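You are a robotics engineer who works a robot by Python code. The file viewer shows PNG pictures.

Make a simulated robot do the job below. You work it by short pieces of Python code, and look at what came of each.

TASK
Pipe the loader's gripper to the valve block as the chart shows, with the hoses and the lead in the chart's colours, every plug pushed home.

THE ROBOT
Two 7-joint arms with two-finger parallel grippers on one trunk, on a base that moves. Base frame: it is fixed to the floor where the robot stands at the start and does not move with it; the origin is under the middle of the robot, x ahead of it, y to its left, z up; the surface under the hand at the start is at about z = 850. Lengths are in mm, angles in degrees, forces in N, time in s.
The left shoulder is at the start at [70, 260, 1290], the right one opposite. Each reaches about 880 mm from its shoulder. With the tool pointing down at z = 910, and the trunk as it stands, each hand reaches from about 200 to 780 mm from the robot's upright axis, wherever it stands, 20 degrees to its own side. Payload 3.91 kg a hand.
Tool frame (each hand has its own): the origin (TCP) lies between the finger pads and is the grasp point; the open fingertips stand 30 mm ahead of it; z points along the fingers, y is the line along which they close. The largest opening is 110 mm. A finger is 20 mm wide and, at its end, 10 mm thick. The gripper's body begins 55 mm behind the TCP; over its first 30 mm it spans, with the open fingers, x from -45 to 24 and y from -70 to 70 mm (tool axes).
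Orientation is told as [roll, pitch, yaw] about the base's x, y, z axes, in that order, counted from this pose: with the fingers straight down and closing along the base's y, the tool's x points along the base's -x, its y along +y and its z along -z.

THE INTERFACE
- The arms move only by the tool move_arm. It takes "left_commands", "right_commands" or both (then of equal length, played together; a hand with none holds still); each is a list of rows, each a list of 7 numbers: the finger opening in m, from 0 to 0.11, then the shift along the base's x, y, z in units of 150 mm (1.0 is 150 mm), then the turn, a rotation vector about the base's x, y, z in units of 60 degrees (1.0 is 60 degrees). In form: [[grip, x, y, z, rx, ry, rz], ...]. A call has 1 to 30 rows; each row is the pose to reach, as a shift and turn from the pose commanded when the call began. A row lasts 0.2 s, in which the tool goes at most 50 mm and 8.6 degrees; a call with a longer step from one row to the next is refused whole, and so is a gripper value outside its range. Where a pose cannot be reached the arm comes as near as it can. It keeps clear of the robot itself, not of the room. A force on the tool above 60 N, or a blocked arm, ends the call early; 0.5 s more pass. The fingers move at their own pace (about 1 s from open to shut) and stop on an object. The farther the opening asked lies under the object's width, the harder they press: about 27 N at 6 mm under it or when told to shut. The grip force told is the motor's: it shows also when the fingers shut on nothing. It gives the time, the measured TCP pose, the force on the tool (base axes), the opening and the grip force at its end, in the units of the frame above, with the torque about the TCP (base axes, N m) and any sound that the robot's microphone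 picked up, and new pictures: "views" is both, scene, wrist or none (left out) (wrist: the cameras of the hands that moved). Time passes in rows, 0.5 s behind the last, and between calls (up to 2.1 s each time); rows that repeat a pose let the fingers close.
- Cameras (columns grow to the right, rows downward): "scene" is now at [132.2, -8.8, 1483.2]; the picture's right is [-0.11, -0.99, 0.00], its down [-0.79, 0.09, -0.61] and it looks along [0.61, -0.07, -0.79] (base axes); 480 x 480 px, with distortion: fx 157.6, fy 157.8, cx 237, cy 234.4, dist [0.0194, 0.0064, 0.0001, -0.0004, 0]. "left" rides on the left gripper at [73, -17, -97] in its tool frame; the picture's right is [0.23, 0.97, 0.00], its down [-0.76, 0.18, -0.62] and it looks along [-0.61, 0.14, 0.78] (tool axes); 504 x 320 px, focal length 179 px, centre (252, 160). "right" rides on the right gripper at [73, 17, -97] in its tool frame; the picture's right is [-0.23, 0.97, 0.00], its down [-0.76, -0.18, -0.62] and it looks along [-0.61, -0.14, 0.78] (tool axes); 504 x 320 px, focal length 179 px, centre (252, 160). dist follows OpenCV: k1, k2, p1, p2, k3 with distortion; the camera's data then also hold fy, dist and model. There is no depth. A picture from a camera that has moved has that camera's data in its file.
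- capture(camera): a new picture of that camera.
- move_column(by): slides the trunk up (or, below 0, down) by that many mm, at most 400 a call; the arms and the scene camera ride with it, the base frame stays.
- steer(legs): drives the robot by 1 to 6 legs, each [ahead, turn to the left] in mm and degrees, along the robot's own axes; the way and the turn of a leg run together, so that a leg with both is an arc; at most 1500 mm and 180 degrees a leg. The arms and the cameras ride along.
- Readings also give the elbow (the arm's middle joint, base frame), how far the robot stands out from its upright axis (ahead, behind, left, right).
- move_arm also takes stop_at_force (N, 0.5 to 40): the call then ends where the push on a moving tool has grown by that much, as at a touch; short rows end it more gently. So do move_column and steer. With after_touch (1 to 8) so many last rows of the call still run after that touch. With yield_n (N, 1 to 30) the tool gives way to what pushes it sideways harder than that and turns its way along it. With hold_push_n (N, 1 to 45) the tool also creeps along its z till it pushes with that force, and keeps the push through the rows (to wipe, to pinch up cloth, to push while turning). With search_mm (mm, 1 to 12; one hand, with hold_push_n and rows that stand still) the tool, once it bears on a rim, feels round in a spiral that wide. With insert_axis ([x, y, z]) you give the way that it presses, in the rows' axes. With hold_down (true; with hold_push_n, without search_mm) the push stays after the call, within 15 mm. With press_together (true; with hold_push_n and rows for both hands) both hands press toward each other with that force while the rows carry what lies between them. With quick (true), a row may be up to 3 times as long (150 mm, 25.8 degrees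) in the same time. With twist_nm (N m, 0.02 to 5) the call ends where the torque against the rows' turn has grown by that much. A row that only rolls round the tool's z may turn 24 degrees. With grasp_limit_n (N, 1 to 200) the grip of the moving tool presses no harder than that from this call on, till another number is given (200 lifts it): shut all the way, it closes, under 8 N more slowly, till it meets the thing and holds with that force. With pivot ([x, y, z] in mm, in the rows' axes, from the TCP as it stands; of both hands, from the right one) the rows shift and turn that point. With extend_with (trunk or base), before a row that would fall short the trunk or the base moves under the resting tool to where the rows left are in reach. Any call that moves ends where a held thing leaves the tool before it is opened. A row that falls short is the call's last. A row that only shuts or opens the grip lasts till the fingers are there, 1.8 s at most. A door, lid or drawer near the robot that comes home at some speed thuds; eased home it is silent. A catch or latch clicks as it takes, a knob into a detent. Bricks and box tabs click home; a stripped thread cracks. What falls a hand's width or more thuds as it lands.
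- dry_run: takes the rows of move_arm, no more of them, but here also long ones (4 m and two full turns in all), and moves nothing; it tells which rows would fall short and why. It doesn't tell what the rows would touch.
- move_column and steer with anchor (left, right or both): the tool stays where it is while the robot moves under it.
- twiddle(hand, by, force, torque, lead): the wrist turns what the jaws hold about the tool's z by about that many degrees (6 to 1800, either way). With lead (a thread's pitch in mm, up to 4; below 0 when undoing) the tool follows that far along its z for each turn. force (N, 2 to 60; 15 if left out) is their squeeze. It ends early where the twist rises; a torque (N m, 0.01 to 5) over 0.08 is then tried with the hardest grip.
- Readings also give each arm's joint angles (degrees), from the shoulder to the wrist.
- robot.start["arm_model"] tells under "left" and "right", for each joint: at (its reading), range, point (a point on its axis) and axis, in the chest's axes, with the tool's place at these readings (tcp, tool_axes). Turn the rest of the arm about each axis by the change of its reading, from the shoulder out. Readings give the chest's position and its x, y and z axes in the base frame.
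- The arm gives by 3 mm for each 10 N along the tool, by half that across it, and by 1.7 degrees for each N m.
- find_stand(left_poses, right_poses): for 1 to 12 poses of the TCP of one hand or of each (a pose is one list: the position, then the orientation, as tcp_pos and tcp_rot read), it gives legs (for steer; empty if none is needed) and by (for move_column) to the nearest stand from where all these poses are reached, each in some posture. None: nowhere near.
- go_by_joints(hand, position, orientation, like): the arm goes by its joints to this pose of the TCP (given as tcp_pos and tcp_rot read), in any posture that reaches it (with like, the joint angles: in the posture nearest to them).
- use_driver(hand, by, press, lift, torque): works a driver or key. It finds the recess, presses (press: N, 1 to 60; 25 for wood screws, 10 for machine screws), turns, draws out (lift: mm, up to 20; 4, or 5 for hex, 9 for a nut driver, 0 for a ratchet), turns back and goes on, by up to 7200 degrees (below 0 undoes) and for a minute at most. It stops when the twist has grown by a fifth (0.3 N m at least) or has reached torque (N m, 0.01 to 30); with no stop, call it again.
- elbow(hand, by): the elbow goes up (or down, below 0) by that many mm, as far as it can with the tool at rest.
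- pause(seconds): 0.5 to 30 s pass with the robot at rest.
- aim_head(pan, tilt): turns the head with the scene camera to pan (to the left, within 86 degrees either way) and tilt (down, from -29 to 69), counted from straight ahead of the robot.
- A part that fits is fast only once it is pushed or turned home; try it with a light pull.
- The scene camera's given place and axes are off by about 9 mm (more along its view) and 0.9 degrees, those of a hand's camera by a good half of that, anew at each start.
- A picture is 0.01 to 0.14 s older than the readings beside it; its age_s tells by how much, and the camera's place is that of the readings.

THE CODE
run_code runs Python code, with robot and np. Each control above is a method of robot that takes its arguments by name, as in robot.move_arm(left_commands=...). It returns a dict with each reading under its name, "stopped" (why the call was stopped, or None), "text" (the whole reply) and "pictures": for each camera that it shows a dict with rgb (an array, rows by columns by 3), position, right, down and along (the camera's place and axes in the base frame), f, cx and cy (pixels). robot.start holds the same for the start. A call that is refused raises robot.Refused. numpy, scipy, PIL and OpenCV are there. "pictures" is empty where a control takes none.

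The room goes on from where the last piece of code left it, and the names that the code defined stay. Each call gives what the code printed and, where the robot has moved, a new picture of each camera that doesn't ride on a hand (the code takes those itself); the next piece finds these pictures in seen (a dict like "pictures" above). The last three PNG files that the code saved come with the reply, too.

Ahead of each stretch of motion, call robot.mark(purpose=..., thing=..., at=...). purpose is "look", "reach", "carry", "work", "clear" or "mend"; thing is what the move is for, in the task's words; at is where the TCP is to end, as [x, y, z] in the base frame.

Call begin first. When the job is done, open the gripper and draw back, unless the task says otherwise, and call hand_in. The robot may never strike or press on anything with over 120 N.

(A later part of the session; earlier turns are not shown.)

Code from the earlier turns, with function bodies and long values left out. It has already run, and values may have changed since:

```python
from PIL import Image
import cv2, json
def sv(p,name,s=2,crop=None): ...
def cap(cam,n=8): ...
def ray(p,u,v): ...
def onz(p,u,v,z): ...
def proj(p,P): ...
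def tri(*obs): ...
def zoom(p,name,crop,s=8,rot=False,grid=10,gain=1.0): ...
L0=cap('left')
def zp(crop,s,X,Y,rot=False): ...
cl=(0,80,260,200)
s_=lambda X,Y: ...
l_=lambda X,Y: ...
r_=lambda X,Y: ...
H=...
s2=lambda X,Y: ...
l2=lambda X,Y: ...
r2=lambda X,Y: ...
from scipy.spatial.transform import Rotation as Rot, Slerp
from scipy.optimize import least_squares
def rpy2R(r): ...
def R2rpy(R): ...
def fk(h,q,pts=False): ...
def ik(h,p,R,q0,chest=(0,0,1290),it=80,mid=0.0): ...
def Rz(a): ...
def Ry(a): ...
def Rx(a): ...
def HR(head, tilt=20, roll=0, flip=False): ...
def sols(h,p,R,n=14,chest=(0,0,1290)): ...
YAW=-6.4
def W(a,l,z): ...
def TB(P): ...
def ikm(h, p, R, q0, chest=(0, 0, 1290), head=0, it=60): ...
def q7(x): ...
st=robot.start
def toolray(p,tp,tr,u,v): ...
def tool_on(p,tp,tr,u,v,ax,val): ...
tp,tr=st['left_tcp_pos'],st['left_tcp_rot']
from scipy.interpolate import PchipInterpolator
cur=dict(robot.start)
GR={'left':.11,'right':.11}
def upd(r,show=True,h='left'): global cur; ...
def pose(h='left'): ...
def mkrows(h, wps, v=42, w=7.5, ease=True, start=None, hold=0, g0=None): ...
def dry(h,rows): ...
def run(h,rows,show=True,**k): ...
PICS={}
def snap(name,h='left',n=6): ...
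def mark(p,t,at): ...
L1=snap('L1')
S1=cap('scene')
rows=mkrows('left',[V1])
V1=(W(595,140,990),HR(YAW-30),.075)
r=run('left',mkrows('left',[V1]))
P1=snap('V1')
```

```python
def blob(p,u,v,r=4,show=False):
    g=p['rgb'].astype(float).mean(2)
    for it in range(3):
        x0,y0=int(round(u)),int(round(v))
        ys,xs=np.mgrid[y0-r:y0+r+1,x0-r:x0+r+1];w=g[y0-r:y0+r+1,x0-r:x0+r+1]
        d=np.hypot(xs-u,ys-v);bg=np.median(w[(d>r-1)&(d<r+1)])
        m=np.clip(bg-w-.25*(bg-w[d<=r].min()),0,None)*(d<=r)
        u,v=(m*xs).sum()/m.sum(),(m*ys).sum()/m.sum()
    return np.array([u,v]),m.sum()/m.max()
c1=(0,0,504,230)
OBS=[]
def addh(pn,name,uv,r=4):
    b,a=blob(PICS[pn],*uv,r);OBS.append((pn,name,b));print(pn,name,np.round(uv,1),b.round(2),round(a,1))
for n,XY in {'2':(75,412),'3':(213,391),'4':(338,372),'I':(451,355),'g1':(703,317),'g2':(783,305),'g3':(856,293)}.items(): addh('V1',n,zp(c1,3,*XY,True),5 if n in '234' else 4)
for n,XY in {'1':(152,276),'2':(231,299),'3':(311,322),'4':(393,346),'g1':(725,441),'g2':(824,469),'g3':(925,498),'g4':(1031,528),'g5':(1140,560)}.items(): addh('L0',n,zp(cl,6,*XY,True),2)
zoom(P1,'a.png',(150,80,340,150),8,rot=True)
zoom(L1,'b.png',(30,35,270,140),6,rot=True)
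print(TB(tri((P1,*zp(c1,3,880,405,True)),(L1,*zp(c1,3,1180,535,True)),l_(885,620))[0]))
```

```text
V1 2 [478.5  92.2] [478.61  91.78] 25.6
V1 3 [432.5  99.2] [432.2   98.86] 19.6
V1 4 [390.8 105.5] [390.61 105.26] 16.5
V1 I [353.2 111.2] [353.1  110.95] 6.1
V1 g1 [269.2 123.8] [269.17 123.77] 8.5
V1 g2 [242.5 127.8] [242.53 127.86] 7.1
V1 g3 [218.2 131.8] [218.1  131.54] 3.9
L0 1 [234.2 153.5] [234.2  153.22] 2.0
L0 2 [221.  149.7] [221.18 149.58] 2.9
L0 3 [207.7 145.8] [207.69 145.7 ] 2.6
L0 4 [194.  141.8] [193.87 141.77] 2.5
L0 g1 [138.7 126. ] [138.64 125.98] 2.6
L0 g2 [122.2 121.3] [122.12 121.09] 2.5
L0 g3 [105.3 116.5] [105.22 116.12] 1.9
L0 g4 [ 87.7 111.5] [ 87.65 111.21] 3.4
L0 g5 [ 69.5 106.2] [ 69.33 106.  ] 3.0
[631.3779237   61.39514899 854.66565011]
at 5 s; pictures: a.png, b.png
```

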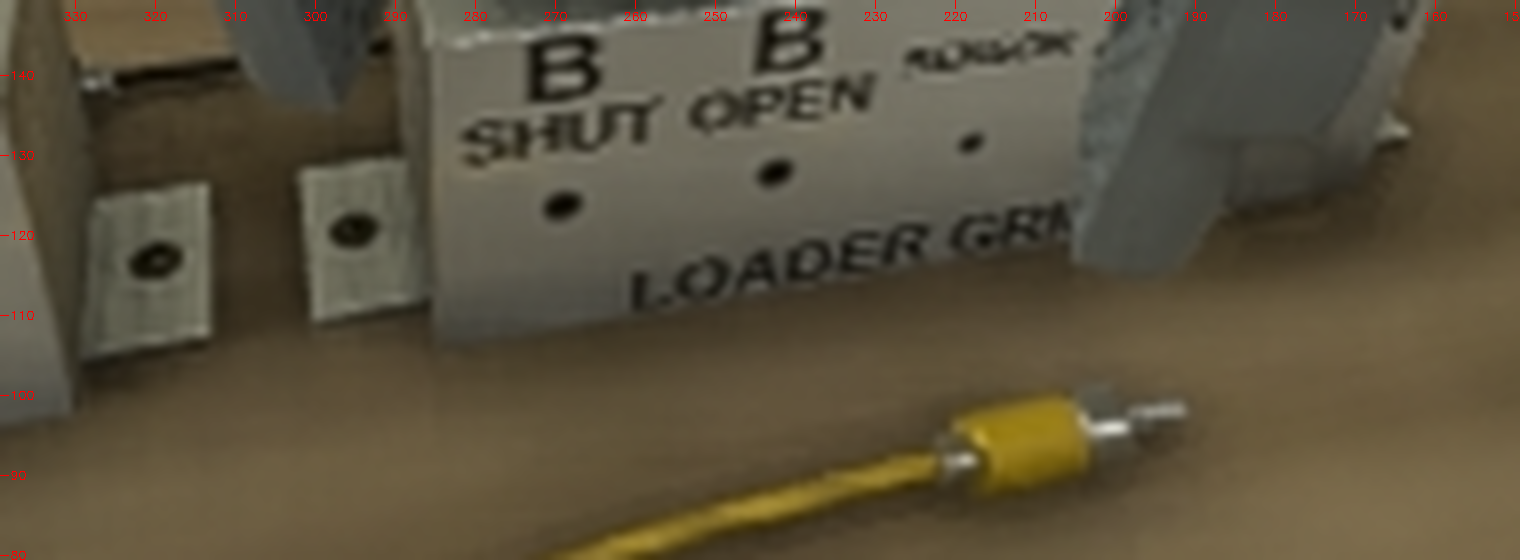

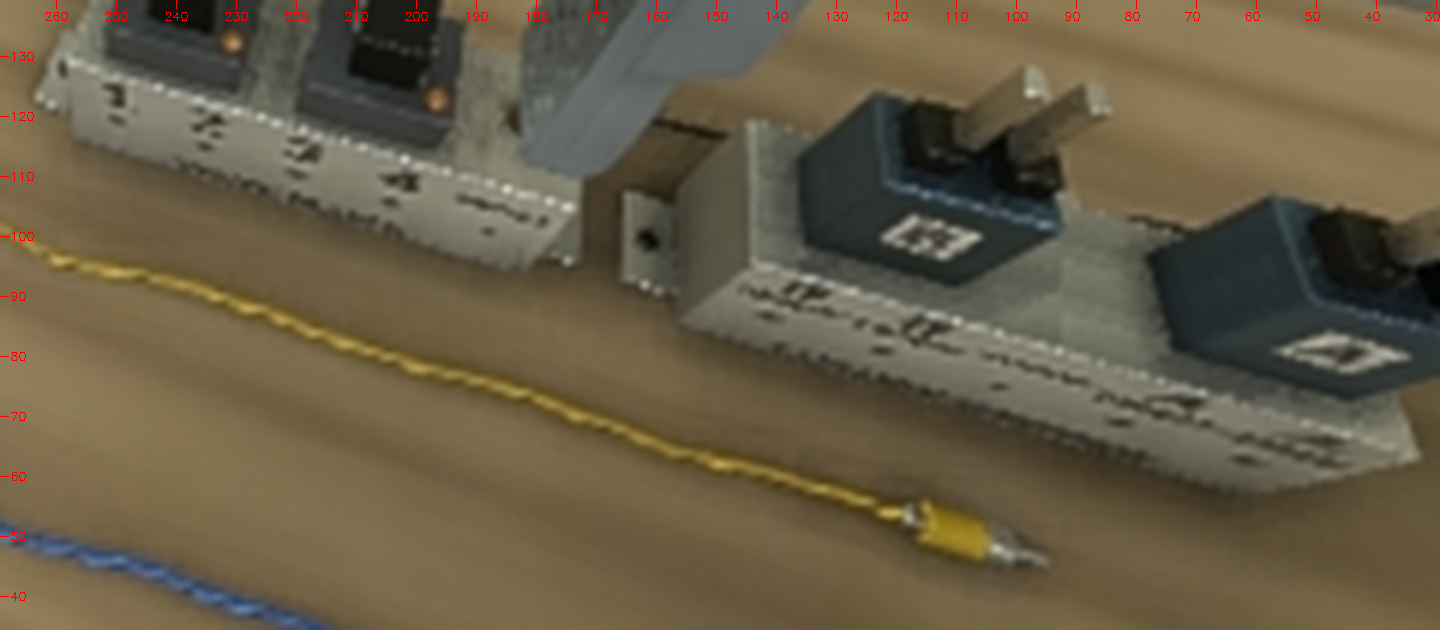

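```python
cb=(30,35,270,140)
for n,XY in {'1':(117,121),'2':(206,147),'3':(297,174),'4':(391,202),'I':(488,231),'g1':(770,317),'g2':(882,351),'g3':(999,386),'g4':(1120,422),'g5':(1246,461)}.items(): addh('L1',n,zp(cb,6,*XY,True),2)
GP=np.array([0,0,26.8])
def at(P,R,G=GP): return np.array(P)-R@G
Ry_=HR(YAW-90)
mark('reach','yellow lead',at(W(629,62,857),Ry_))
rows=mkrows('left',[(at(W(629,62,900),Ry_),Ry_,.04)]);dry('left',rows)
r=run('left',rows)
P2=snap('V2')
zoom(P2,'l.png',(0,0,504,260),3,rot=True,grid=20)
```

```text
L1 1 [250.  119.3] [250.03 119.47] 3.7
L1 2 [235.2 115. ] [235.32 115.  ] 1.9
L1 3 [220.  110.5] [220.08 110.39] 3.4
L1 4 [204.3 105.8] [204.47 105.7 ] 3.0
L1 I [188.2 101. ] [188.09 100.89] 1.9
L1 g1 [141.2  86.7] [141.44  86.71] 3.3
L1 g2 [122.5  81. ] [122.56  81.  ] 2.8
L1 g3 [103.   75.2] [103.01  75.  ] 2.2
L1 g4 [82.8 69.2] [82.68 69.  ] 3.0
L1 g5 [61.8 62.7] [61.83 62.68] 3.6
11 rows: every row is in reach
t 7.9 stopped None | tcp [633.2, -1.6, 925.8] TB [629.4  69.  925.8] rot [-0.6, -19.9, -96.5] F [-0.8, 0.4, -0.7] open 40.3 0.1 q [94.5, 8.4, -124.6, 88.4, -36.6, 10.3, 78.3] elb [ 529.  335. 1304.] chest [106.8, -2.0, 1291.4]
{"left joints allow a turn about the tool's z of": [260.0, -110.0]}
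at 8 s; pictures: scene, l.png
```

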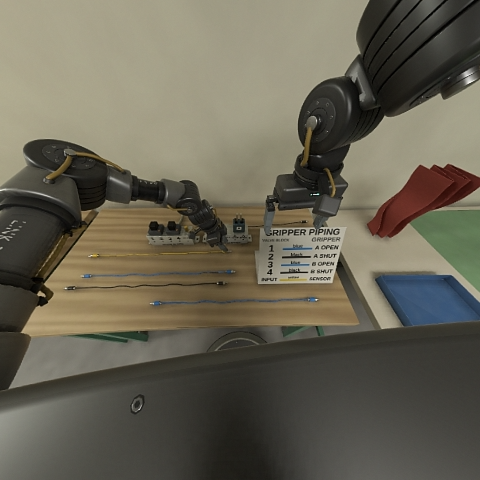

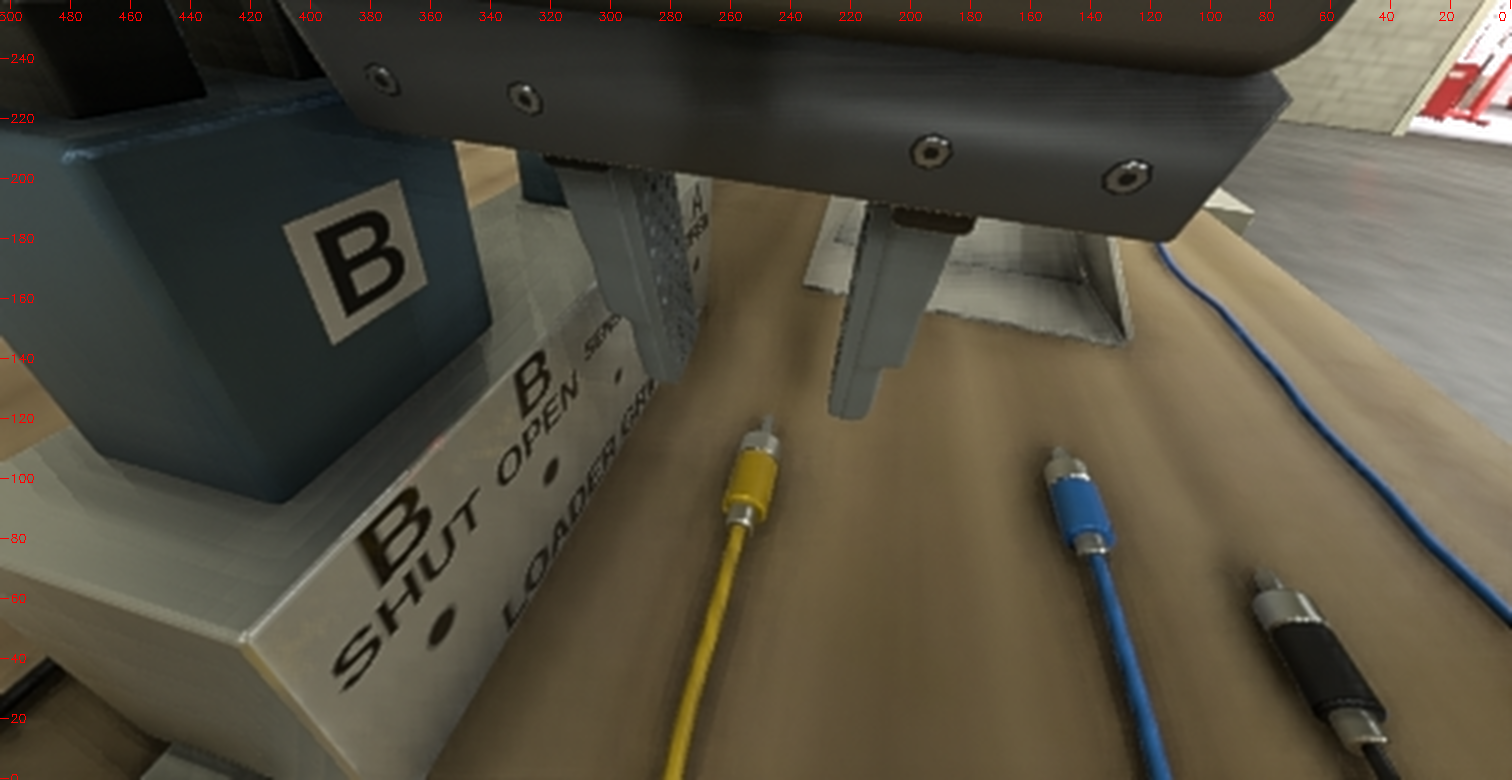

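```python
c2=(0,0,504,260)
for n,XY,rr in [('g1',(441,627),10),('g2',(551,472),7),('g3',(619,376),4),('g5',(696,265),3)]: addh('V2',n,zp(c2,3,*XY,True),rr)
zoom(P2,'a.png',(190,75,310,195),9,rot=True)
def tile(items,name,s=8):
    ims=[]
    for p,c in items:
        zoom(p,'/tmp/t.png',c,s,rot=True);ims.append(np.array(Image.open('/tmp/t.png')))
    Hh=max(i.shape[0] for i in ims)
    Image.fromarray(np.hstack([np.pad(i,((0,Hh-i.shape[0]),(0,0),(0,0))) for i in ims])).save(name)
tile([(L1,(295,130,335,170)),(L1,(160,100,200,140)),(P1,(280,125,320,165)),(P1,(180,105,220,145))],'b.png',9)
```

```text
V2 g1 [356.5  50.5] [356.17  50.49] 52.1
V2 g2 [319.8 102.2] [319.79 102.23] 21.6
V2 g3 [297.2 134.2] [297.47 134.04] 5.9
V2 g5 [271.5 171.2] [271.46 171.04] 5.3
at 8 s; pictures: a.png, t.png, b.png
```

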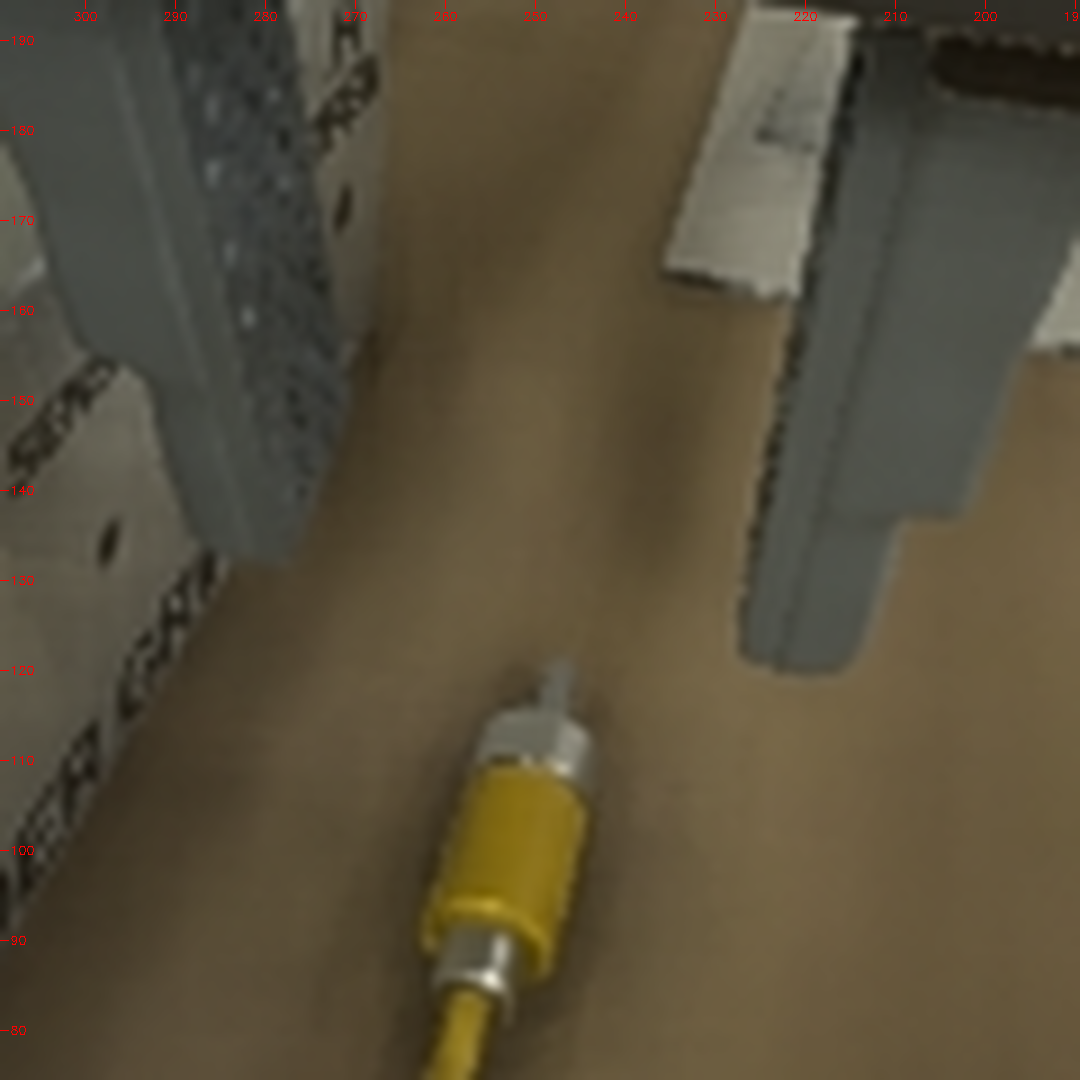

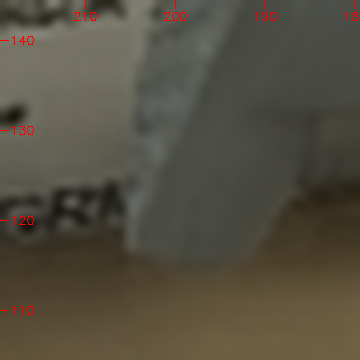

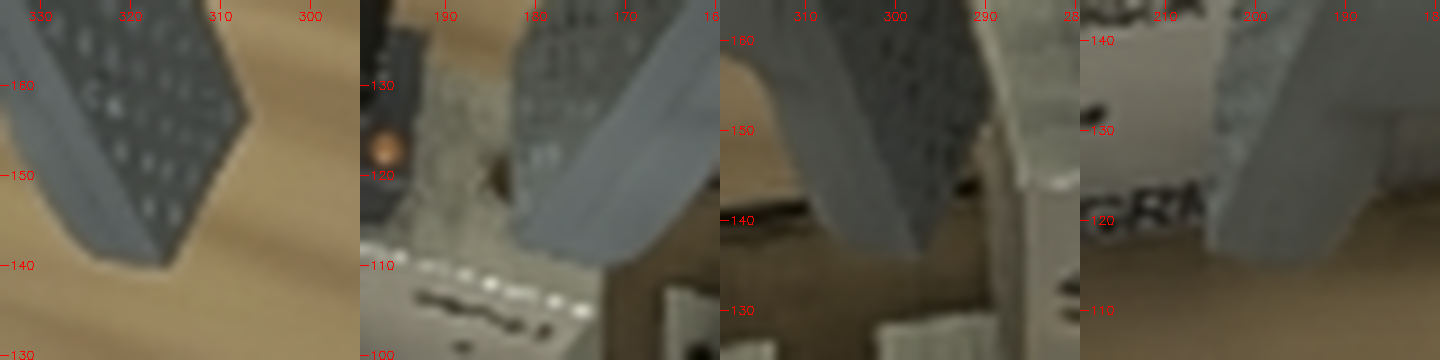

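```python
def camtool(p):
    R=p['tR'];return R.T@(p['position']-p['tp']),R.T@np.array([p['right'],p['down'],p['along']]).T
for k,p in PICS.items():
    t_,R_=camtool(p);print(k,t_.round(2),R_[:,2].round(4))
CT0=np.mean([camtool(p)[0] for p in PICS.values()],0);CR0=Rot.from_matrix([camtool(p)[1] for p in PICS.values()]).mean().as_matrix()
FING=[((10,54.9,30),(315.5,139.7)),((-10,54.9,30),(306.7,156.5)),((10,-54.9,30),(182.2,112.2)),((-10,-54.9,30),(182.7,131)),((10,37.65,30),(296.6,135.4)),((10,-37.65,30),(205.3,116.8)),((10,20.15,30),(277.3,131.6)),((10,-20.15,30),(227.3,121.3))]
IDX={'1':('v',2),'2':('v',1),'3':('v',0),'4':('v',-1),'I':('v',-2),'g1':('g',2),'g2':('g',1),'g3':('g',0),'g4':('g',-1),'g5':('g',-2)}
CAL={}
def pc(Pt,ct,cR):
    d=cR.T@(Pt-ct);return np.array([d[0]/d[2]*179.1+251.5,d[1]/d[2]*179.1+159.5])
def hole(n,b=None):
    b=CAL['blk'] if b is None else b
    k,i=IDX[n];o=b[0:4] if k=='v' else b[4:8]
    return W(o[0],o[1],o[2])+Rz(YAW+o[3])[:,1]*i*b[8]
def BA(verbose=True,sp=1.2,sr=.2):
    names=sorted({o[0] for o in OBS})
    def unp(x):
        return CT0+x[:3],Rot.from_rotvec(np.radians(x[3:6])).as_matrix()@CR0,x[6:15],x[15:17],{n:(PICS[n]['tp']+x[17+6*i:20+6*i],Rot.from_rotvec(np.radians(x[20+6*i:23+6*i])).as_matrix()@PICS[n]['tR']) for i,n in enumerate(names)}
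    def f(x):
        ct,cR,b,fg,ps=unp(x);r=[x[:3]/4,x[3:6]/.5,fg/1.,[(b[2]-b[6])/.3,(b[3]-b[7])/1.5]]
        for i in range(len(names)): r+=[x[17+6*i:20+6*i]/sp,x[20+6*i:23+6*i]/sr]
        for pn,n,uv in OBS:
            tp,tR=ps[pn];r.append((pc(tR.T@(hole(n,b)-tp),ct,cR)-uv)/.2)
        for P,uv in FING: r.append((pc(np.array([P[0]+np.sign(P[0])*fg[0],P[1],P[2]+fg[1]]),ct,cR)-uv)/.5)
        return np.concatenate(r)
    x0=np.r_[np.zeros(6),678,312,878,0,678,54,878,0,39,0,0,np.zeros(6*len(names))]
    s=least_squares(f,x0,loss='soft_l1',f_scale=2);ct,cR,b,fg,ps=unp(s.x)
    CAL.update(ct=ct,cR=cR,blk=b,ps=ps)
    if verbose:
        sd=np.sqrt(np.diag(np.linalg.inv(s.jac.T@s.jac)))
        print('mount',s.x[:6].round(2),sd[:6].round(2),'blk',b.round(2),sd[6:15].round(2),'fg',fg.round(2),'rms',np.sqrt(np.mean(s.fun**2)).round(2))
        for i,n in enumerate(names): print(' ',n,TB(s.x[17+6*i:20+6*i]).round(1),s.x[20+6*i:23+6*i].round(2))
BA()
def cray(pn,u,v):
    tp,tR=CAL['ps'].get(pn,(PICS[pn]['tp'],PICS[pn]['tR']))
    d=tR@CAL['cR']@np.array([(u-251.5)/179.1,(v-159.5)/179.1,1]);return tp+tR@CAL['ct'],d/np.linalg.norm(d)
def cproj(pn,P):
    tp,tR=CAL['ps'].get(pn,(PICS[pn]['tp'],PICS[pn]['tR']));return pc(tR.T@(P-tp),CAL['ct'],CAL['cR'])
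def conz(pn,u,v,z):
    o,d=cray(pn,u,v);return o+d*(z-o[2])/d[2]
def ctri(*obs):
    A=np.zeros((3,3));b=np.zeros(3)
    for pn,u,v in obs:
        o,d=cray(pn,u,v);M=np.eye(3)-np.outer(d,d);A+=M;b+=M@o
    P=np.linalg.solve(A,b);return P,[np.round(cproj(pn,P)-(u,v),1) for pn,u,v in obs]
ca=(150,80,340,150);cc=(190,75,310,195)
for nm,o in {'pin tip':[('V1',*zp(ca,8,1184,409,True)),('V2',*zp(cc,9,561,662,True)),('L1',*zp(cb,6,1048,561,True))],
 'sleeve':[('V1',*zp(ca,8,1022,443,True)),('V2',*zp(cc,9,507,868,True)),('L1',*zp(cb,6,953,531,True))],
 'ferrule end':[('V1',*zp(ca,8,942,464,True)),('V2',*zp(cc,9,467,990,True)),('L1',*zp(cb,6,900,513,True))],
 'g bottom left':[('V1',*zp(ca,8,436,345,True)),('L1',*zp(cb,6,680,322,True))],
 'g top left':[('V1',*zp(ca,8,430,45,True)),('L1',*zp(cb,6,751,265,True)),('V2',*zp(c2,3,245,640,True))],
 'v bottom right':[('V1',*zp(ca,8,73,412,True)),('L1',*zp(cb,6,521,270,True))],
 'chart foot':[('V1',*zp(c1,3,1103,357,True)),('L1',*zp(c1,3,1396,604,True)),('V2',*zp(cc,9,665,268,True))]}.items():
    P,e=ctri(*o);print(nm,TB(P).round(1),e)
```

```text
L0 [ 72.   -18.43 -97.83] [-0.6075  0.1409  0.7817]
L1 [ 72.73 -19.46 -95.75] [-0.6054  0.1425  0.7831]
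V1 [ 73.5  -17.61 -97.05] [-0.6049  0.1422  0.7835]
V2 [ 72.23 -17.3  -95.84] [-0.6063  0.1437  0.7821]
mount [ 3.38  1.6  -3.21 -0.03 -0.01  0.1 ] [0.58 0.51 1.09 0.15 0.2  0.19] blk [ 6.7938e+02  3.1674e+02  8.7971e+02 -7.0000e-01  6.7580e+02  5.5380e+01
  8.7983e+02 -8.3000e-01  3.9160e+01] [1.38 0.89 1.66 0.25 1.25 1.26 1.64 0.23 0.16] fg [-1.05 -0.45] rms 0.5
  L0 [-0.3 -0.5  0.6] [-0.11 -0.01 -0.13]
  L1 [ 0.5 -1.2 -0.2] [ 0.05 -0.07 -0.01]
  V1 [-1.4  0.  -0.4] [0.15 0.06 0.01]
  V2 [1.2 1.8 0. ] [-0.02 -0.02  0.02]
pin tip [628.8  32.3 854.2] [array([0.2, 0.1]), array([-0. , -0.3]), array([-0.3, -0.1])]
sleeve [628.5  64.5 855.4] [array([-0.1,  0.1]), array([-0.1, -0. ]), array([0.1, 0.1])]
ferrule end [629.4  79.4 853.7] [array([0.3, 0.1]), array([ 0.3, -1. ]), array([-0.6, -0.2])]
g bottom left [676.1 156.  852.6] [array([-0.3,  0.4]), array([ 0.3, -0.1])]
g top left [677.5 155.7 917.6] [array([ 0.2, -0.2]), array([-0.5,  0.2]), array([ 0.2, -2.5])]
v bottom right [680.6 217.2 847.5] [array([-0.3,  0.4]), array([ 0.2, -0.1])]
chart foot [629.8 -73.  850.9] [array([0.3, 0.3]), array([-0.4, -0.2]), array([-0.1, -0.2])]
at 8 s; pictures: none, as the robot has not moved
```

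```python
HD=YAW-.8
tp,tR=CAL['ps']['V2']
Rg=HR(HD-90)
tgt=at(W(628.7,65,856),Rg)
d=tgt-tp;print('shift',TB(d).round(1))
rv=np.degrees(Rot.from_matrix(Rg@tR.T).as_rotvec());print(rv)
dz=np.r_[np.arange(5,-d[2]-5,5),np.arange(-d[2]-4,-d[2]+6.1,1)]
rows=[[.034,*(np.r_[d[:2]*min(1,z/22),-z]/150).tolist(),*(rv*min(1,z/22)/60).tolist()] for z in dz]
print(len(rows))
r=run('left',rows,stop_at_force=3);print(r['text'][:300])
P3=snap('T1');zoom(P3,'a.png',(190,75,310,195),8,rot=True)
```

```text
shift [ -1.8   3.4 -44.7]
[-0.14256759 -0.52664853 -0.51888614]
18
t 11.3 stopped stopped in row 14 (left hand): the force on the tool changed by as much as was asked; the commanded pose now lies on the row's line, as far along as the tool got | tcp [630.6, 4.2, 882.6] TB [626.2  74.5 882.6] rot [0.4, -19.8, -97.3] F [-0.1, 0.3, 0.1] open 34.4 0.4 q [90.0, 7.5, -127.5, 85.3, -33.2, 7.9, 75.3] elb [ 530.  330. 1275.] chest [106.7, -1.7, 1291.5]
{"left joints allow a turn about the tool's z of": [260.0, -120.0], 'stopped in row 14 (left hand)': "the force on the tool changed by as much as was asked; the commanded pose now lies on the row's line, as far along as the tool got"}
time_s: 11.3
left_tcp_pos: [630.6, 4.2, 882.6]
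left_tcp_rot: [0.4, -19.8, -97.3]
left_wrist_force: [-0.1, 0.3, 0.1]
left_moment: [0.02, -0.01, -0.01]
left_opening: 34.4
left_gripper_force: 0.4
left_joint angles: [90.0, 7.5, -127.5, 85.3, -33.2, 7.9, 75.3]
left_elbow: [563.8, 268.8, 1274.9]
right_tcp
at 11 s; pictures: scene, a.png
```

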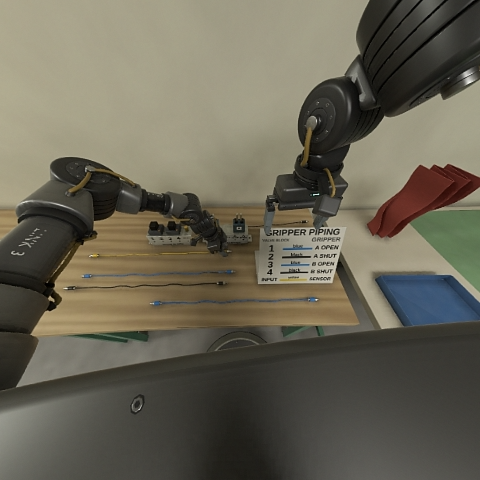

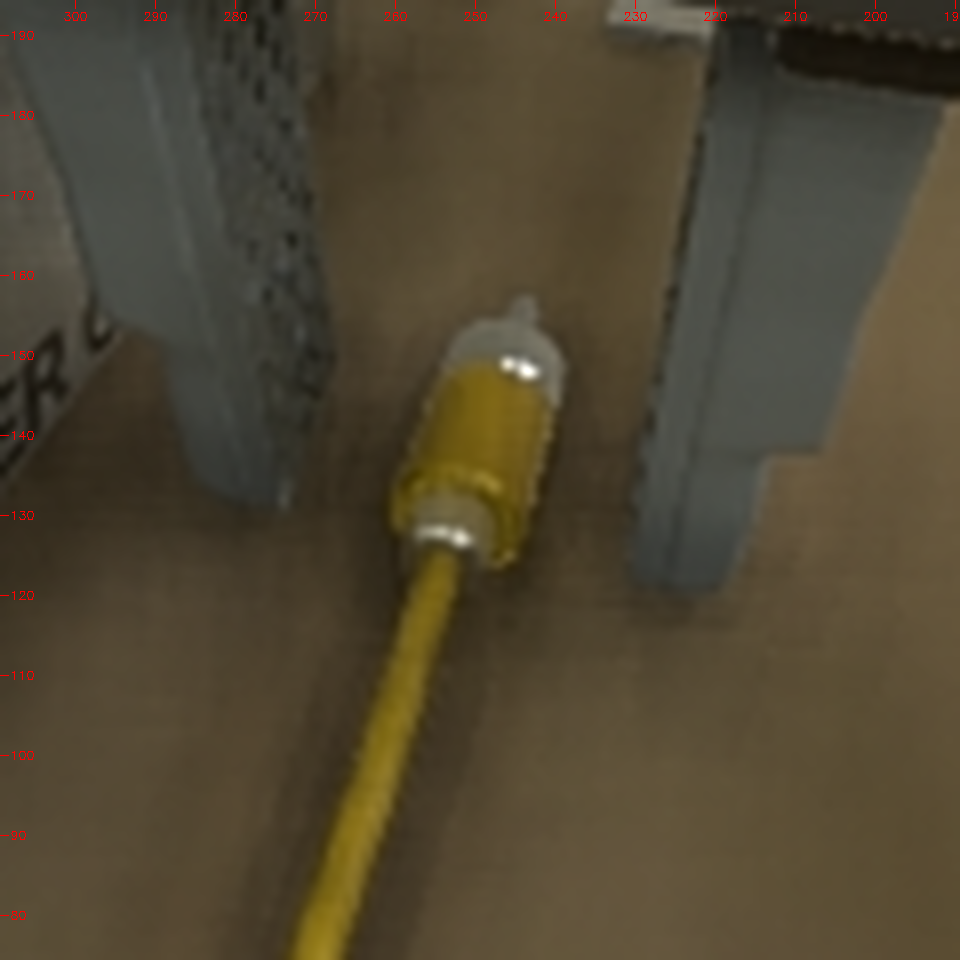

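```python
r=run('left',[[0.0,0,0,.5/150,0,0,0]]*3)
P4=snap('G1');zoom(P4,'a.png',(200,95,300,185),9,rot=True)
for roll in (0,10):
    Ri=HR(HD,20,roll)
    rows=mkrows('left',[(at(W(615,64,885),HR(HD-75)),HR(HD-75),0),(at(W(610,58,888),HR(HD-25,20,roll*.7)),HR(HD-25,20,roll*.7),0),(at(W(622,55,880),Ri),Ri,0)])
    dry('left',rows)
```

```text
t 12.5 stopped None | tcp [632.1, 2.4, 883.0] TB [627.9  72.8 883. ] rot [0.4, -19.8, -97.3] F [-0.2, -0.1, 0.3] open 12.5 27.0 q [90.1, 7.5, -127.4, 85.4, -33.3, 7.9, 75.3] elb [ 530.  330. 1275.] chest [106.9, -1.8, 1291.5]
{'left_mean force': [0.09, -0.08, 0.36], 'right_mean force': [-0.11, 0.0, -0.28], "left joints allow a turn about the tool's z of": [260.0, -120.0]}
14 rows: every row is in reach
15 rows: every row is in reach
at 13 s; pictures: scene, a.png
```

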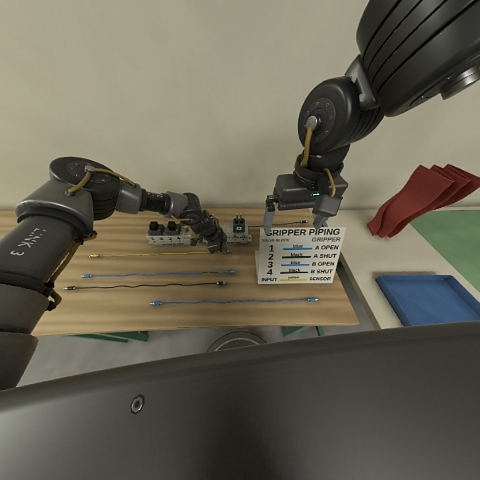

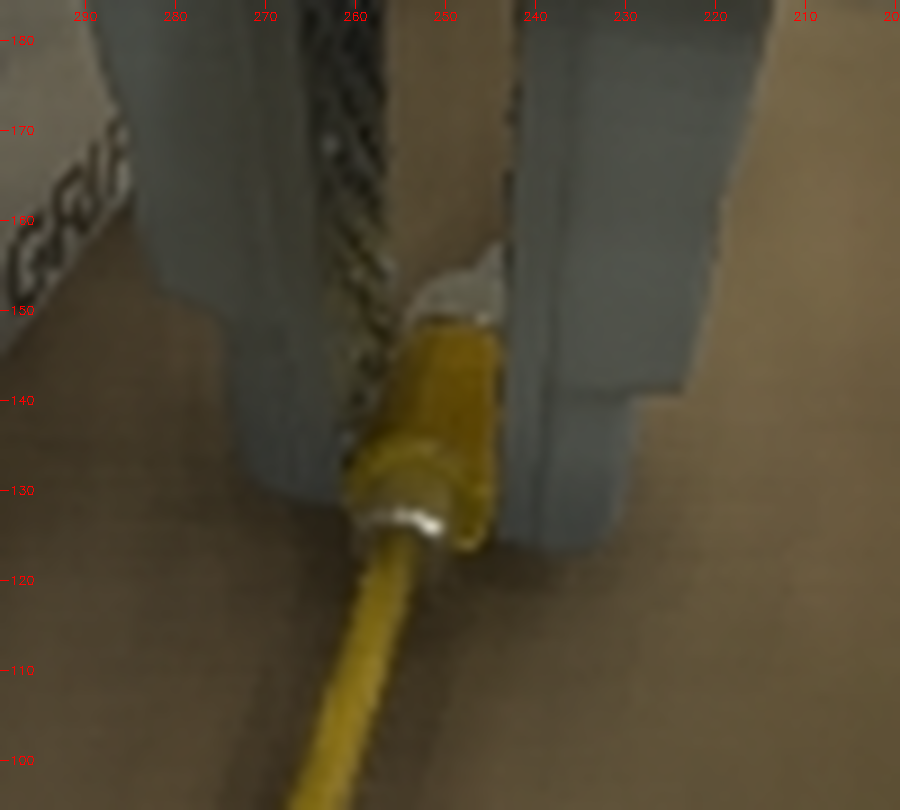

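```python
def autoholes(pn,names,draw='l.png',tol=5):
    p=PICS[pn];im=p['rgb'].copy()
    for n in names:
        uv=cproj(pn,hole(n));o,d=cray(pn,*uv);dist=np.linalg.norm(hole(n)-o)
        if not(12<uv[0]<492 and 12<uv[1]<308): print(n,'out');continue
        rr=int(np.ceil((3 if n not in('g3','I') else 2)*179/dist*1.35*(1+((uv[0]-252)**2+(uv[1]-160)**2)/179**2)**.5+1.5))
        g=cv2.GaussianBlur(p['rgb'].astype(np.float32).mean(2),(0,0),max(rr/3.5,.7))-cv2.GaussianBlur(p['rgb'].astype(np.float32).mean(2),(0,0),rr)
        x0,y0=int(round(uv[0])),int(round(uv[1]));w=g[y0-tol:y0+tol+1,x0-tol:x0+tol+1]
        j,i=np.unravel_index(w.argmin(),w.shape)
        b,a=blob(p,x0-tol+i,y0-tol+j,rr)
        OBS[:]=[o for o in OBS if not(o[0]==pn and o[1]==n)]
        OBS.append((pn,n,b));print(pn,n,'pred',uv.round(1),'seen',b.round(2),'area',round(a,1),'r',rr)
def showholes(pn,name='l.png',crop=(0,0,504,260),s=3,extra=()):
    zoom(PICS[pn],name,crop,s,rot=True,grid=20 if s<5 else 10);im=np.array(Image.open(name))
    def X(uv): return (int((crop[2]-uv[0]-.5)*s),int((crop[3]-uv[1]-.5)*s))
    for o in OBS:
        if o[0]==pn: cv2.circle(im,X(o[2]),2,(0,255,0),-1)
    for uv in extra: cv2.drawMarker(im,X(uv),(255,0,255),cv2.MARKER_CROSS,9,1)
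    Image.fromarray(im).save(name)
autoholes('T1',['g1','g2']);autoholes('G1',['g1','g2'])
showholes('G1',extra=[cproj('G1',hole(n)) for n in('g1','g2','g3')])
BA()
ct1=(190,75,310,195)
for nm,o in {'pin tip':[('V1',*zp(ca,8,1184,409,True)),('V2',*zp(cc,9,561,662,True)),('T1',*zp(ct1,8,526,300,True))],
 'sleeve':[('V1',*zp(ca,8,1022,443,True)),('V2',*zp(cc,9,507,868,True)),('L1',*zp(cb,6,953,531,True))],
 'sleeve rear':[('V1',*zp(ca,8,972,453,True)),('V2',*zp(cc,9,487,950,True)),('T1',*zp(ct1,8,457,524,True))]}.items():
    P,e=ctri(*o);tp,tR=CAL['ps']['G1'];print(nm,TB(P).round(1),e,'tool',(tR.T@(P-tp)).round(1),'rel',TB(P-tp).round(1))
```

```text
T1 g1 pred [378.7 106. ] seen [375.09 106.74] area 100.3 r 11
T1 g2 pred [330.7 150.9] seen [327.65 151.67] area 32.9 r 8
G1 g1 pred [378. 102.] seen [374.28 105.37] area 100.7 r 11
G1 g2 pred [329.6 148.6] seen [327.27 150.48] area 37.3 r 8
mount [ 3.56  1.73 -3.39 -0.   -0.05  0.17] [0.52 0.5  1.08 0.14 0.16 0.18] blk [ 6.7887e+02  3.1623e+02  8.8040e+02 -7.9000e-01  6.7486e+02  5.5190e+01
  8.8054e+02 -9.3000e-01  3.9110e+01] [1.1  0.76 1.36 0.24 0.79 0.99 1.33 0.21 0.14] fg [-1.01 -0.58] rms 0.5
  G1 [-0.1  1.2 -0. ] [-0.04  0.01  0.04]
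  L0 [-0.3 -0.6  0.5] [-0.09  0.01 -0.16]
  L1 [ 0.3 -1.4 -0.3] [ 0.05 -0.04 -0.04]
  T1 [ 1.3 -0.3 -0.4] [-0.01  0.01  0.03]
  V1 [-1.9 -0.3 -0.1] [ 0.16  0.06 -0.01]
  V2 [0.4 1.3 0.4] [-0.02 -0.02 -0.02]
pin tip [627.7  32.2 855.4] [array([-0. ,  0.2]), array([-0.3, -0. ]), array([ 0.2, -0.2])] tool [-30.    0.3  40.2] rel [ -0.1 -41.9 -27.6]
sleeve [627.7  64.3 856.1] [array([-0.1,  0.1]), array([-0.1, -0. ]), array([0.1, 0.1])] tool [-0.  -0.2 28.5] rel [ -0.1  -9.7 -26.8]
sleeve rear [627.7  74.2 855.9] [array([ 0.1, -0.4]), array([0. , 0.2]), array([0.2, 0.4])] tool [ 9.3 -0.3 25.4] rel [ -0.1   0.2 -27.1]
at 13 s; pictures: l.png
```

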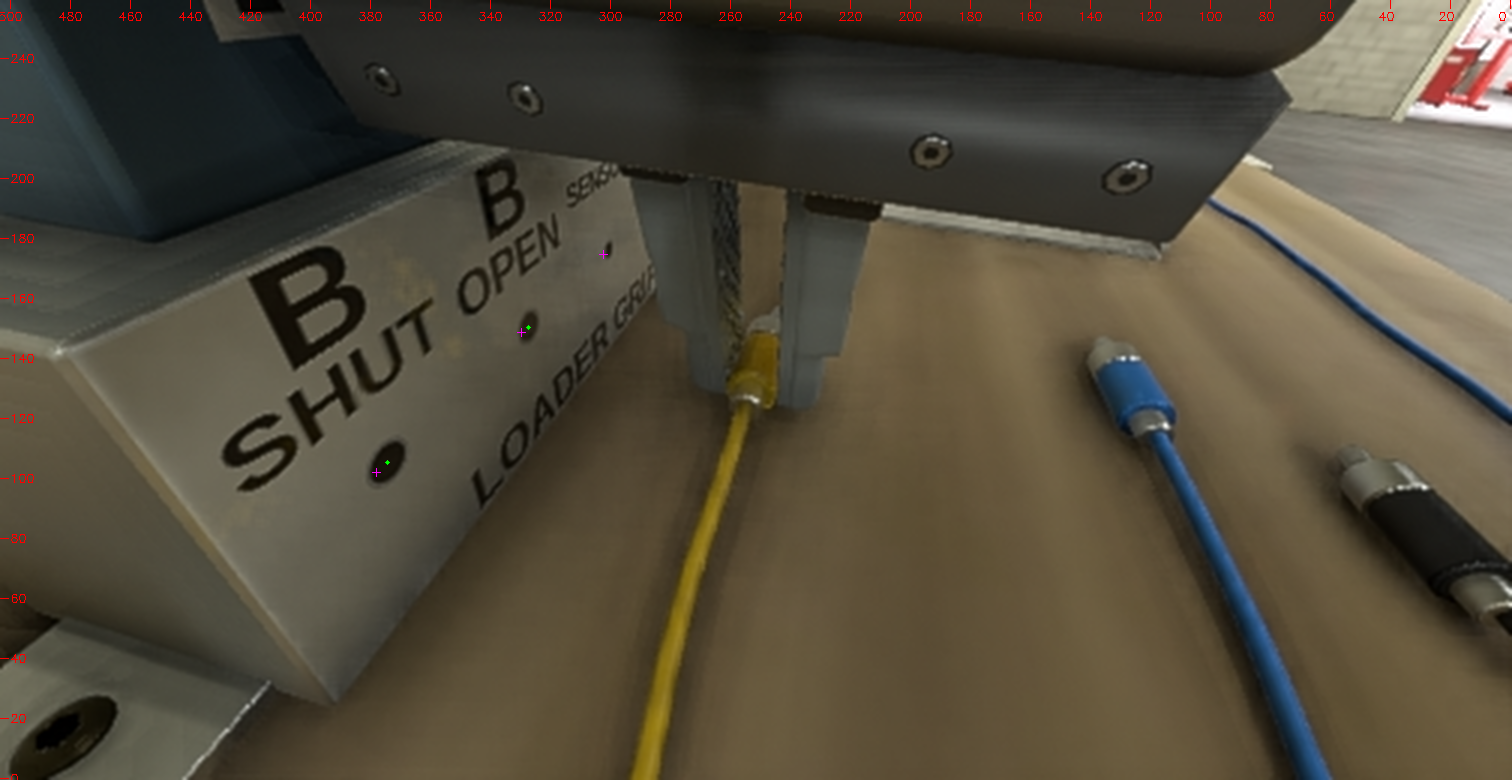

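```python
HD=YAW-.85
nv=Rz(HD)[:,0]
TIP=np.array([-30.,0,40.0])
Ri=HR(HD,20,6)
pre=at(hole('g3')-18*nv,Ri,TIP)
mark('carry','yellow lead',at(hole('g3')+12*nv,Ri,TIP))
rows=mkrows('left',[(at(W(620,64,880),HR(HD-85)),HR(HD-85),0),(at(W(610,59,890),HR(HD-40,20,3)),HR(HD-40,20,3),0),(pre,Ri,0)],w=7)
r=run('left',rows)
snap('I1');autoholes('I1',['g1','g2','g4','g5'])
showholes('I1',extra=[cproj('I1',hole('g3')),pc(TIP,CAL['ct'],CAL['cR'])])
zoom(PICS['I1'],'a.png',(200,95,300,185),9,rot=True)
```

```text
t 14.4 stopped stopped in row 8 (left hand): the held thing left the tool; the commanded pose is now the measured one | tcp [608.5, 3.8, 913.4] TB [604.3  71.6 913.4] rot [-2.1, -20.4, -62.6] F [-0.7, -0.2, -0.4] open 0.1 19.8 q [90.0, 11.7, -118.8, 99.5, -41.9, -11.2, 112.9] elb [ 526.  357. 1277.] chest [105.0, -1.2, 1292.3]
{"left joints allow a turn about the tool's z of": [290.0, -70.0], 'stopped in row 8 (left hand)': 'the held thing left the tool; the commanded pose is now the measured one'}
I1 g1 pred [370.6 139.6] seen [372.55 138.78] area 42.6 r 7
I1 g2 pred [323.6 154.8] seen [325.27 154.17] area 25.3 r 6
I1 g4 pred [261.4 174.9] seen [259.73 170.03] area 11.3 r 5
I1 g5 pred [239.8 181.9] seen [233.2  191.28] area 37.4 r 5
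at 14 s; pictures: scene, l.png, a.png
```

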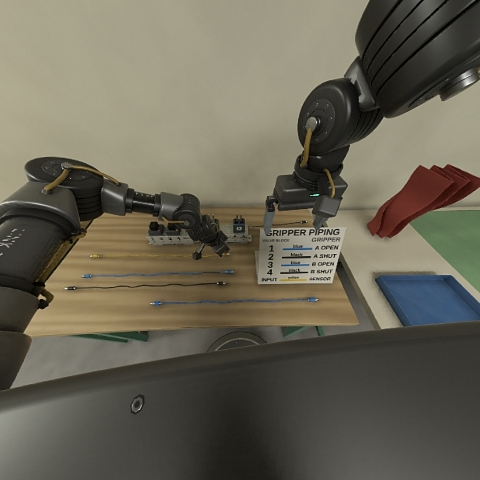

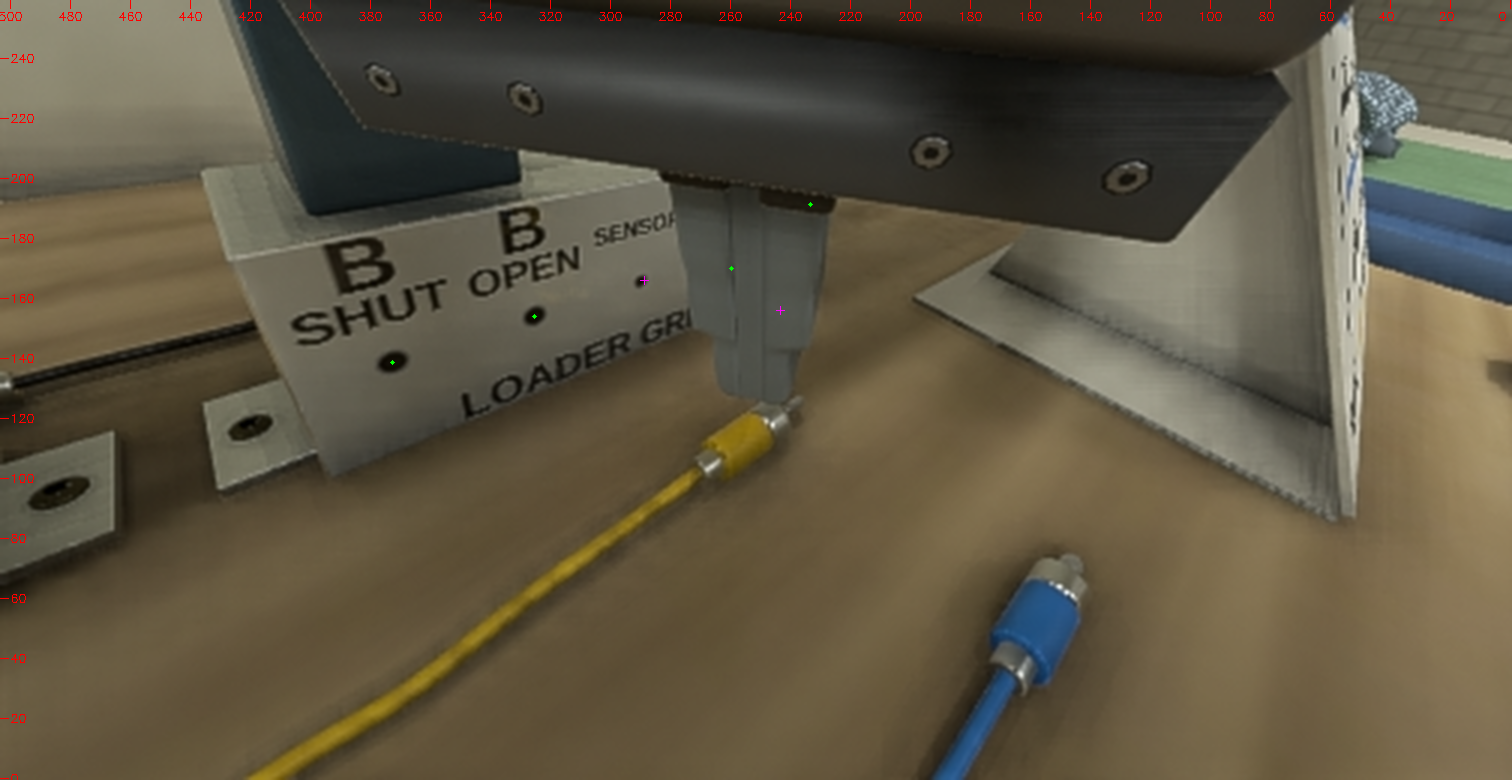

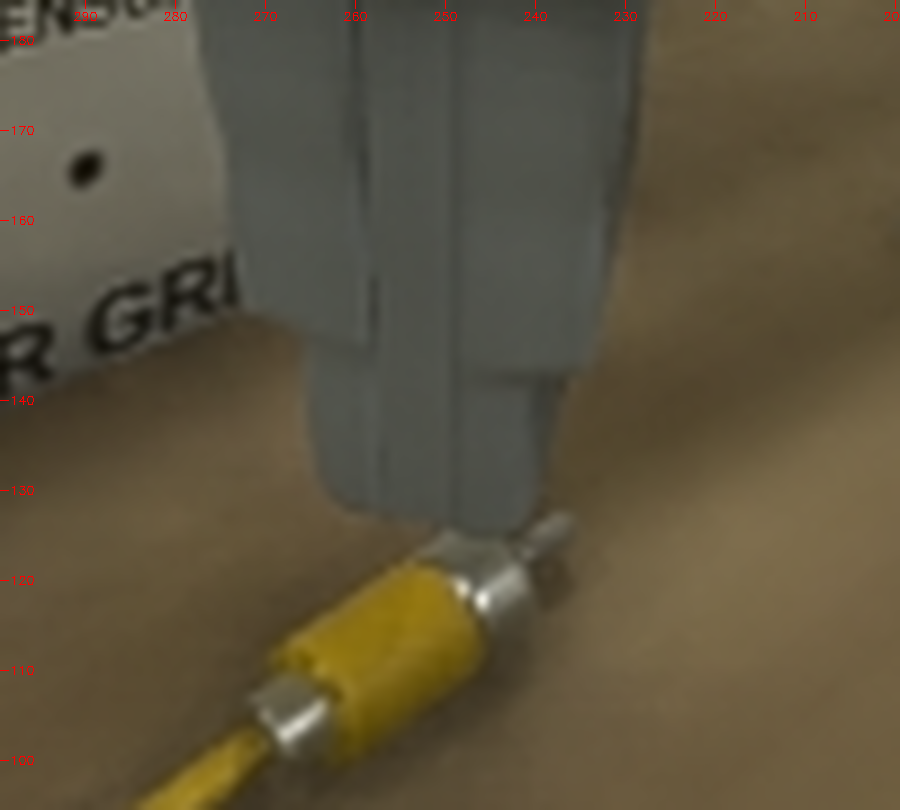

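```python
OBS[:]=[o for o in OBS if not(o[0]=='I1' and o[1] in('g4','g5'))]
autoholes('I1',['g3']);BA()
for nm,o in {'B bottom left front':[('V1',*zp(c1,3,686,232,True)),('V2',*zp(c2,3,281,502,True)),('I1',*zp(c2,3,310,213,True))],
 'B bottom right front':[('V1',*zp(c1,3,796,221,True)),('V2',*zp(c2,3,491,322,True)),('I1',*zp(c2,3,520,180,True))],
 'B top left front':[('V1',*zp(c1,3,686,113,True)),('V2',*zp(c2,3,68,158,True)),('L1',*zp(cb,6,884,183,True))],
 'B top left back':[('V1',*zp(c1,3,672,88,True)),('L1',*zp(cb,6,880,92,True))],
 'g top left back':[('I1',*zp(c2,3,203,171,True)),('L1',*zp(cb,6,752,120,True))],
 'B finger top':[('L0',*zp(cl,6,1008,202,True)),('L1',*zp(cb,6,1095,97,True))],
 'v top right back':[('V1',*zp(c1,3,503,199,True)),],
 'hidden ferrule':[('V1',*zp(ca,8,100,82,True)),('I1',*zp(c2,3,6,383,True))],
 'chart front corner':[('I1',*zp(c2,3,1338,519,True)),('V2',*zp(c2,3,1124,345,True))]}.items():
    if len(o)>1: P,e=ctri(*o);print(nm,TB(P).round(1),e)
    else: print(nm,TB(conz(*o[0],918)).round(1))
cI=(200,95,300,185)
for nm,XY in {'tip':(570,517),'sleeve':(385,665),'ferr':(268,733),'edge1':(345,612),'edge2':(428,712)}.items(): print(nm,TB(conz('I1',*zp(cI,9,*XY,True),856)).round(1))
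```

```text
I1 g3 pred [288.6 166.1] seen [289.95 165.68] area 6.9 r 4
mount [ 3.54  1.66 -3.39 -0.02 -0.04  0.16] [0.51 0.49 1.07 0.14 0.16 0.18] blk [ 6.7881e+02  3.1647e+02  8.8044e+02 -7.6000e-01  6.7491e+02  5.5560e+01
  8.8056e+02 -9.0000e-01  3.9090e+01] [1.08 0.73 1.31 0.24 0.75 0.92 1.27 0.2  0.13] fg [-1.01 -0.58] rms 0.48
  G1 [-0.   1.5 -0.1] [-0.04  0.01  0.04]
  I1 [-0.3 -1.   0.3] [ 0.02 -0.01 -0.06]
  L0 [-0.3 -0.5  0.4] [-0.1   0.01 -0.14]
  L1 [ 0.3 -1.3 -0.4] [ 0.05 -0.04 -0.02]
  T1 [ 1.4  0.  -0.4] [-0.02  0.01  0.04]
  V1 [-1.8 -0.  -0.2] [ 0.16  0.07 -0.  ]
  V2 [0.5 1.6 0.3] [-0.02 -0.02 -0.01]
B bottom left front [689.3 139.  920. ] [array([-0.2, -0.1]), array([ 0.4, -0.2]), array([0.2, 0.1])]
B bottom right front [689.5  87.7 919.3] [array([0.4, 0.1]), array([-0.1,  0.1]), array([-0.6, -0. ])]
B top left front [688.6 139.9 974.1] [array([ 0.3, -1.6]), array([3.4, 4.4]), array([-0.4,  0.1])]
B top left back [722.5 138.4 974.3] [array([-0.4,  0.3]), array([ 0.4, -0. ])]
g top left back [735.8 153.7 918.1] [array([-0.6,  0.4]), array([ 0.2, -0. ])]
B finger top [ 707.3  104.4 1018.3] [array([-0.,  0.]), array([ 0., -0.])]
v top right back [736.2 216.8 918. ]
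hidden ferrule [764.4 214.6 853.6] [array([-0.4,  0.4]), array([ 1.1, -1. ])]
chart front corner [468.3 -72.3 850.3] [array([-0.1,  0.2]), array([ 0. , -0.1])]
tip [613.2  31.3 856. ]
sleeve [610.3  63.6 856. ]
ferr [611.2  78.4 856. ]
edge1 [618.4  61.9 856. ]
edge2 [603.1  64.5 856. ]
at 14 s; pictures: none, as the robot has not moved
```

```python
TILT=12
def grasp_pose(P,head,flip=False,tilt=None,back=0.5,z=880.2):
    t=TILT if tilt is None else tilt
    R=HR(head,t,0,flip);f=Rz(head)[:,0]
    p=np.array(P,float)-f*(24*np.tan(np.radians(t))+back);p[2]=z
    return p,R
def true_pose(pn): return CAL['ps'].get(pn,(PICS[pn]['tp'],PICS[pn]['tR']))
pg,Rg=grasp_pose(W(610.8,63.8,856),YAW-88)
mark('mend','yellow lead',pg)
rows=mkrows('left',[(pg+[0,0,26],Rg,.034),(pg+[0,0,10],Rg,.034),(pg,Rg,.034)],v=9,w=7,start=true_pose('I1'),hold=2,g0=.02)
print(len(rows))
r=run('left',rows)
snap('T2');autoholes('T2',['g1','g2','g3']);BA(False);print(TB(true_pose('T2')[0]))
showholes('T2');zoom(PICS['T2'],'a.png',(200,95,300,185),9,rot=True)
```

```text
12
t 16.8 stopped None | tcp [614.9, 0.3, 881.4] TB [611.   68.8 881.4] rot [0.1, -12.0, -93.8] F [0.3, -0.3, 3.5] open 34.2 0.1 q [90.6, 3.4, -126.1, 86.7, -42.1, 4.1, 82.7] elb [ 533.  301. 1277.] chest [104.5, -1.6, 1292.4]
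{'left_mean force': [-0.24, 0.45, 2.73], 'right_mean force': [-0.21, -0.06, -0.23], "left joints allow a turn about the tool's z of": [260.0, -100.0]}
T2 g1 pred [408.  103.4] seen [405.69 103.42] area 107.8 r 10
T2 g2 pred [353.3 152.5] seen [352.01 152.27] area 42.6 r 8
T2 g3 pred [320.1 182.4] seen [319.21 182.24] area 8.7 r 5
[611.38112494  69.28220916 881.7367406 ]
at 17 s; pictures: scene, l.png, a.png
```

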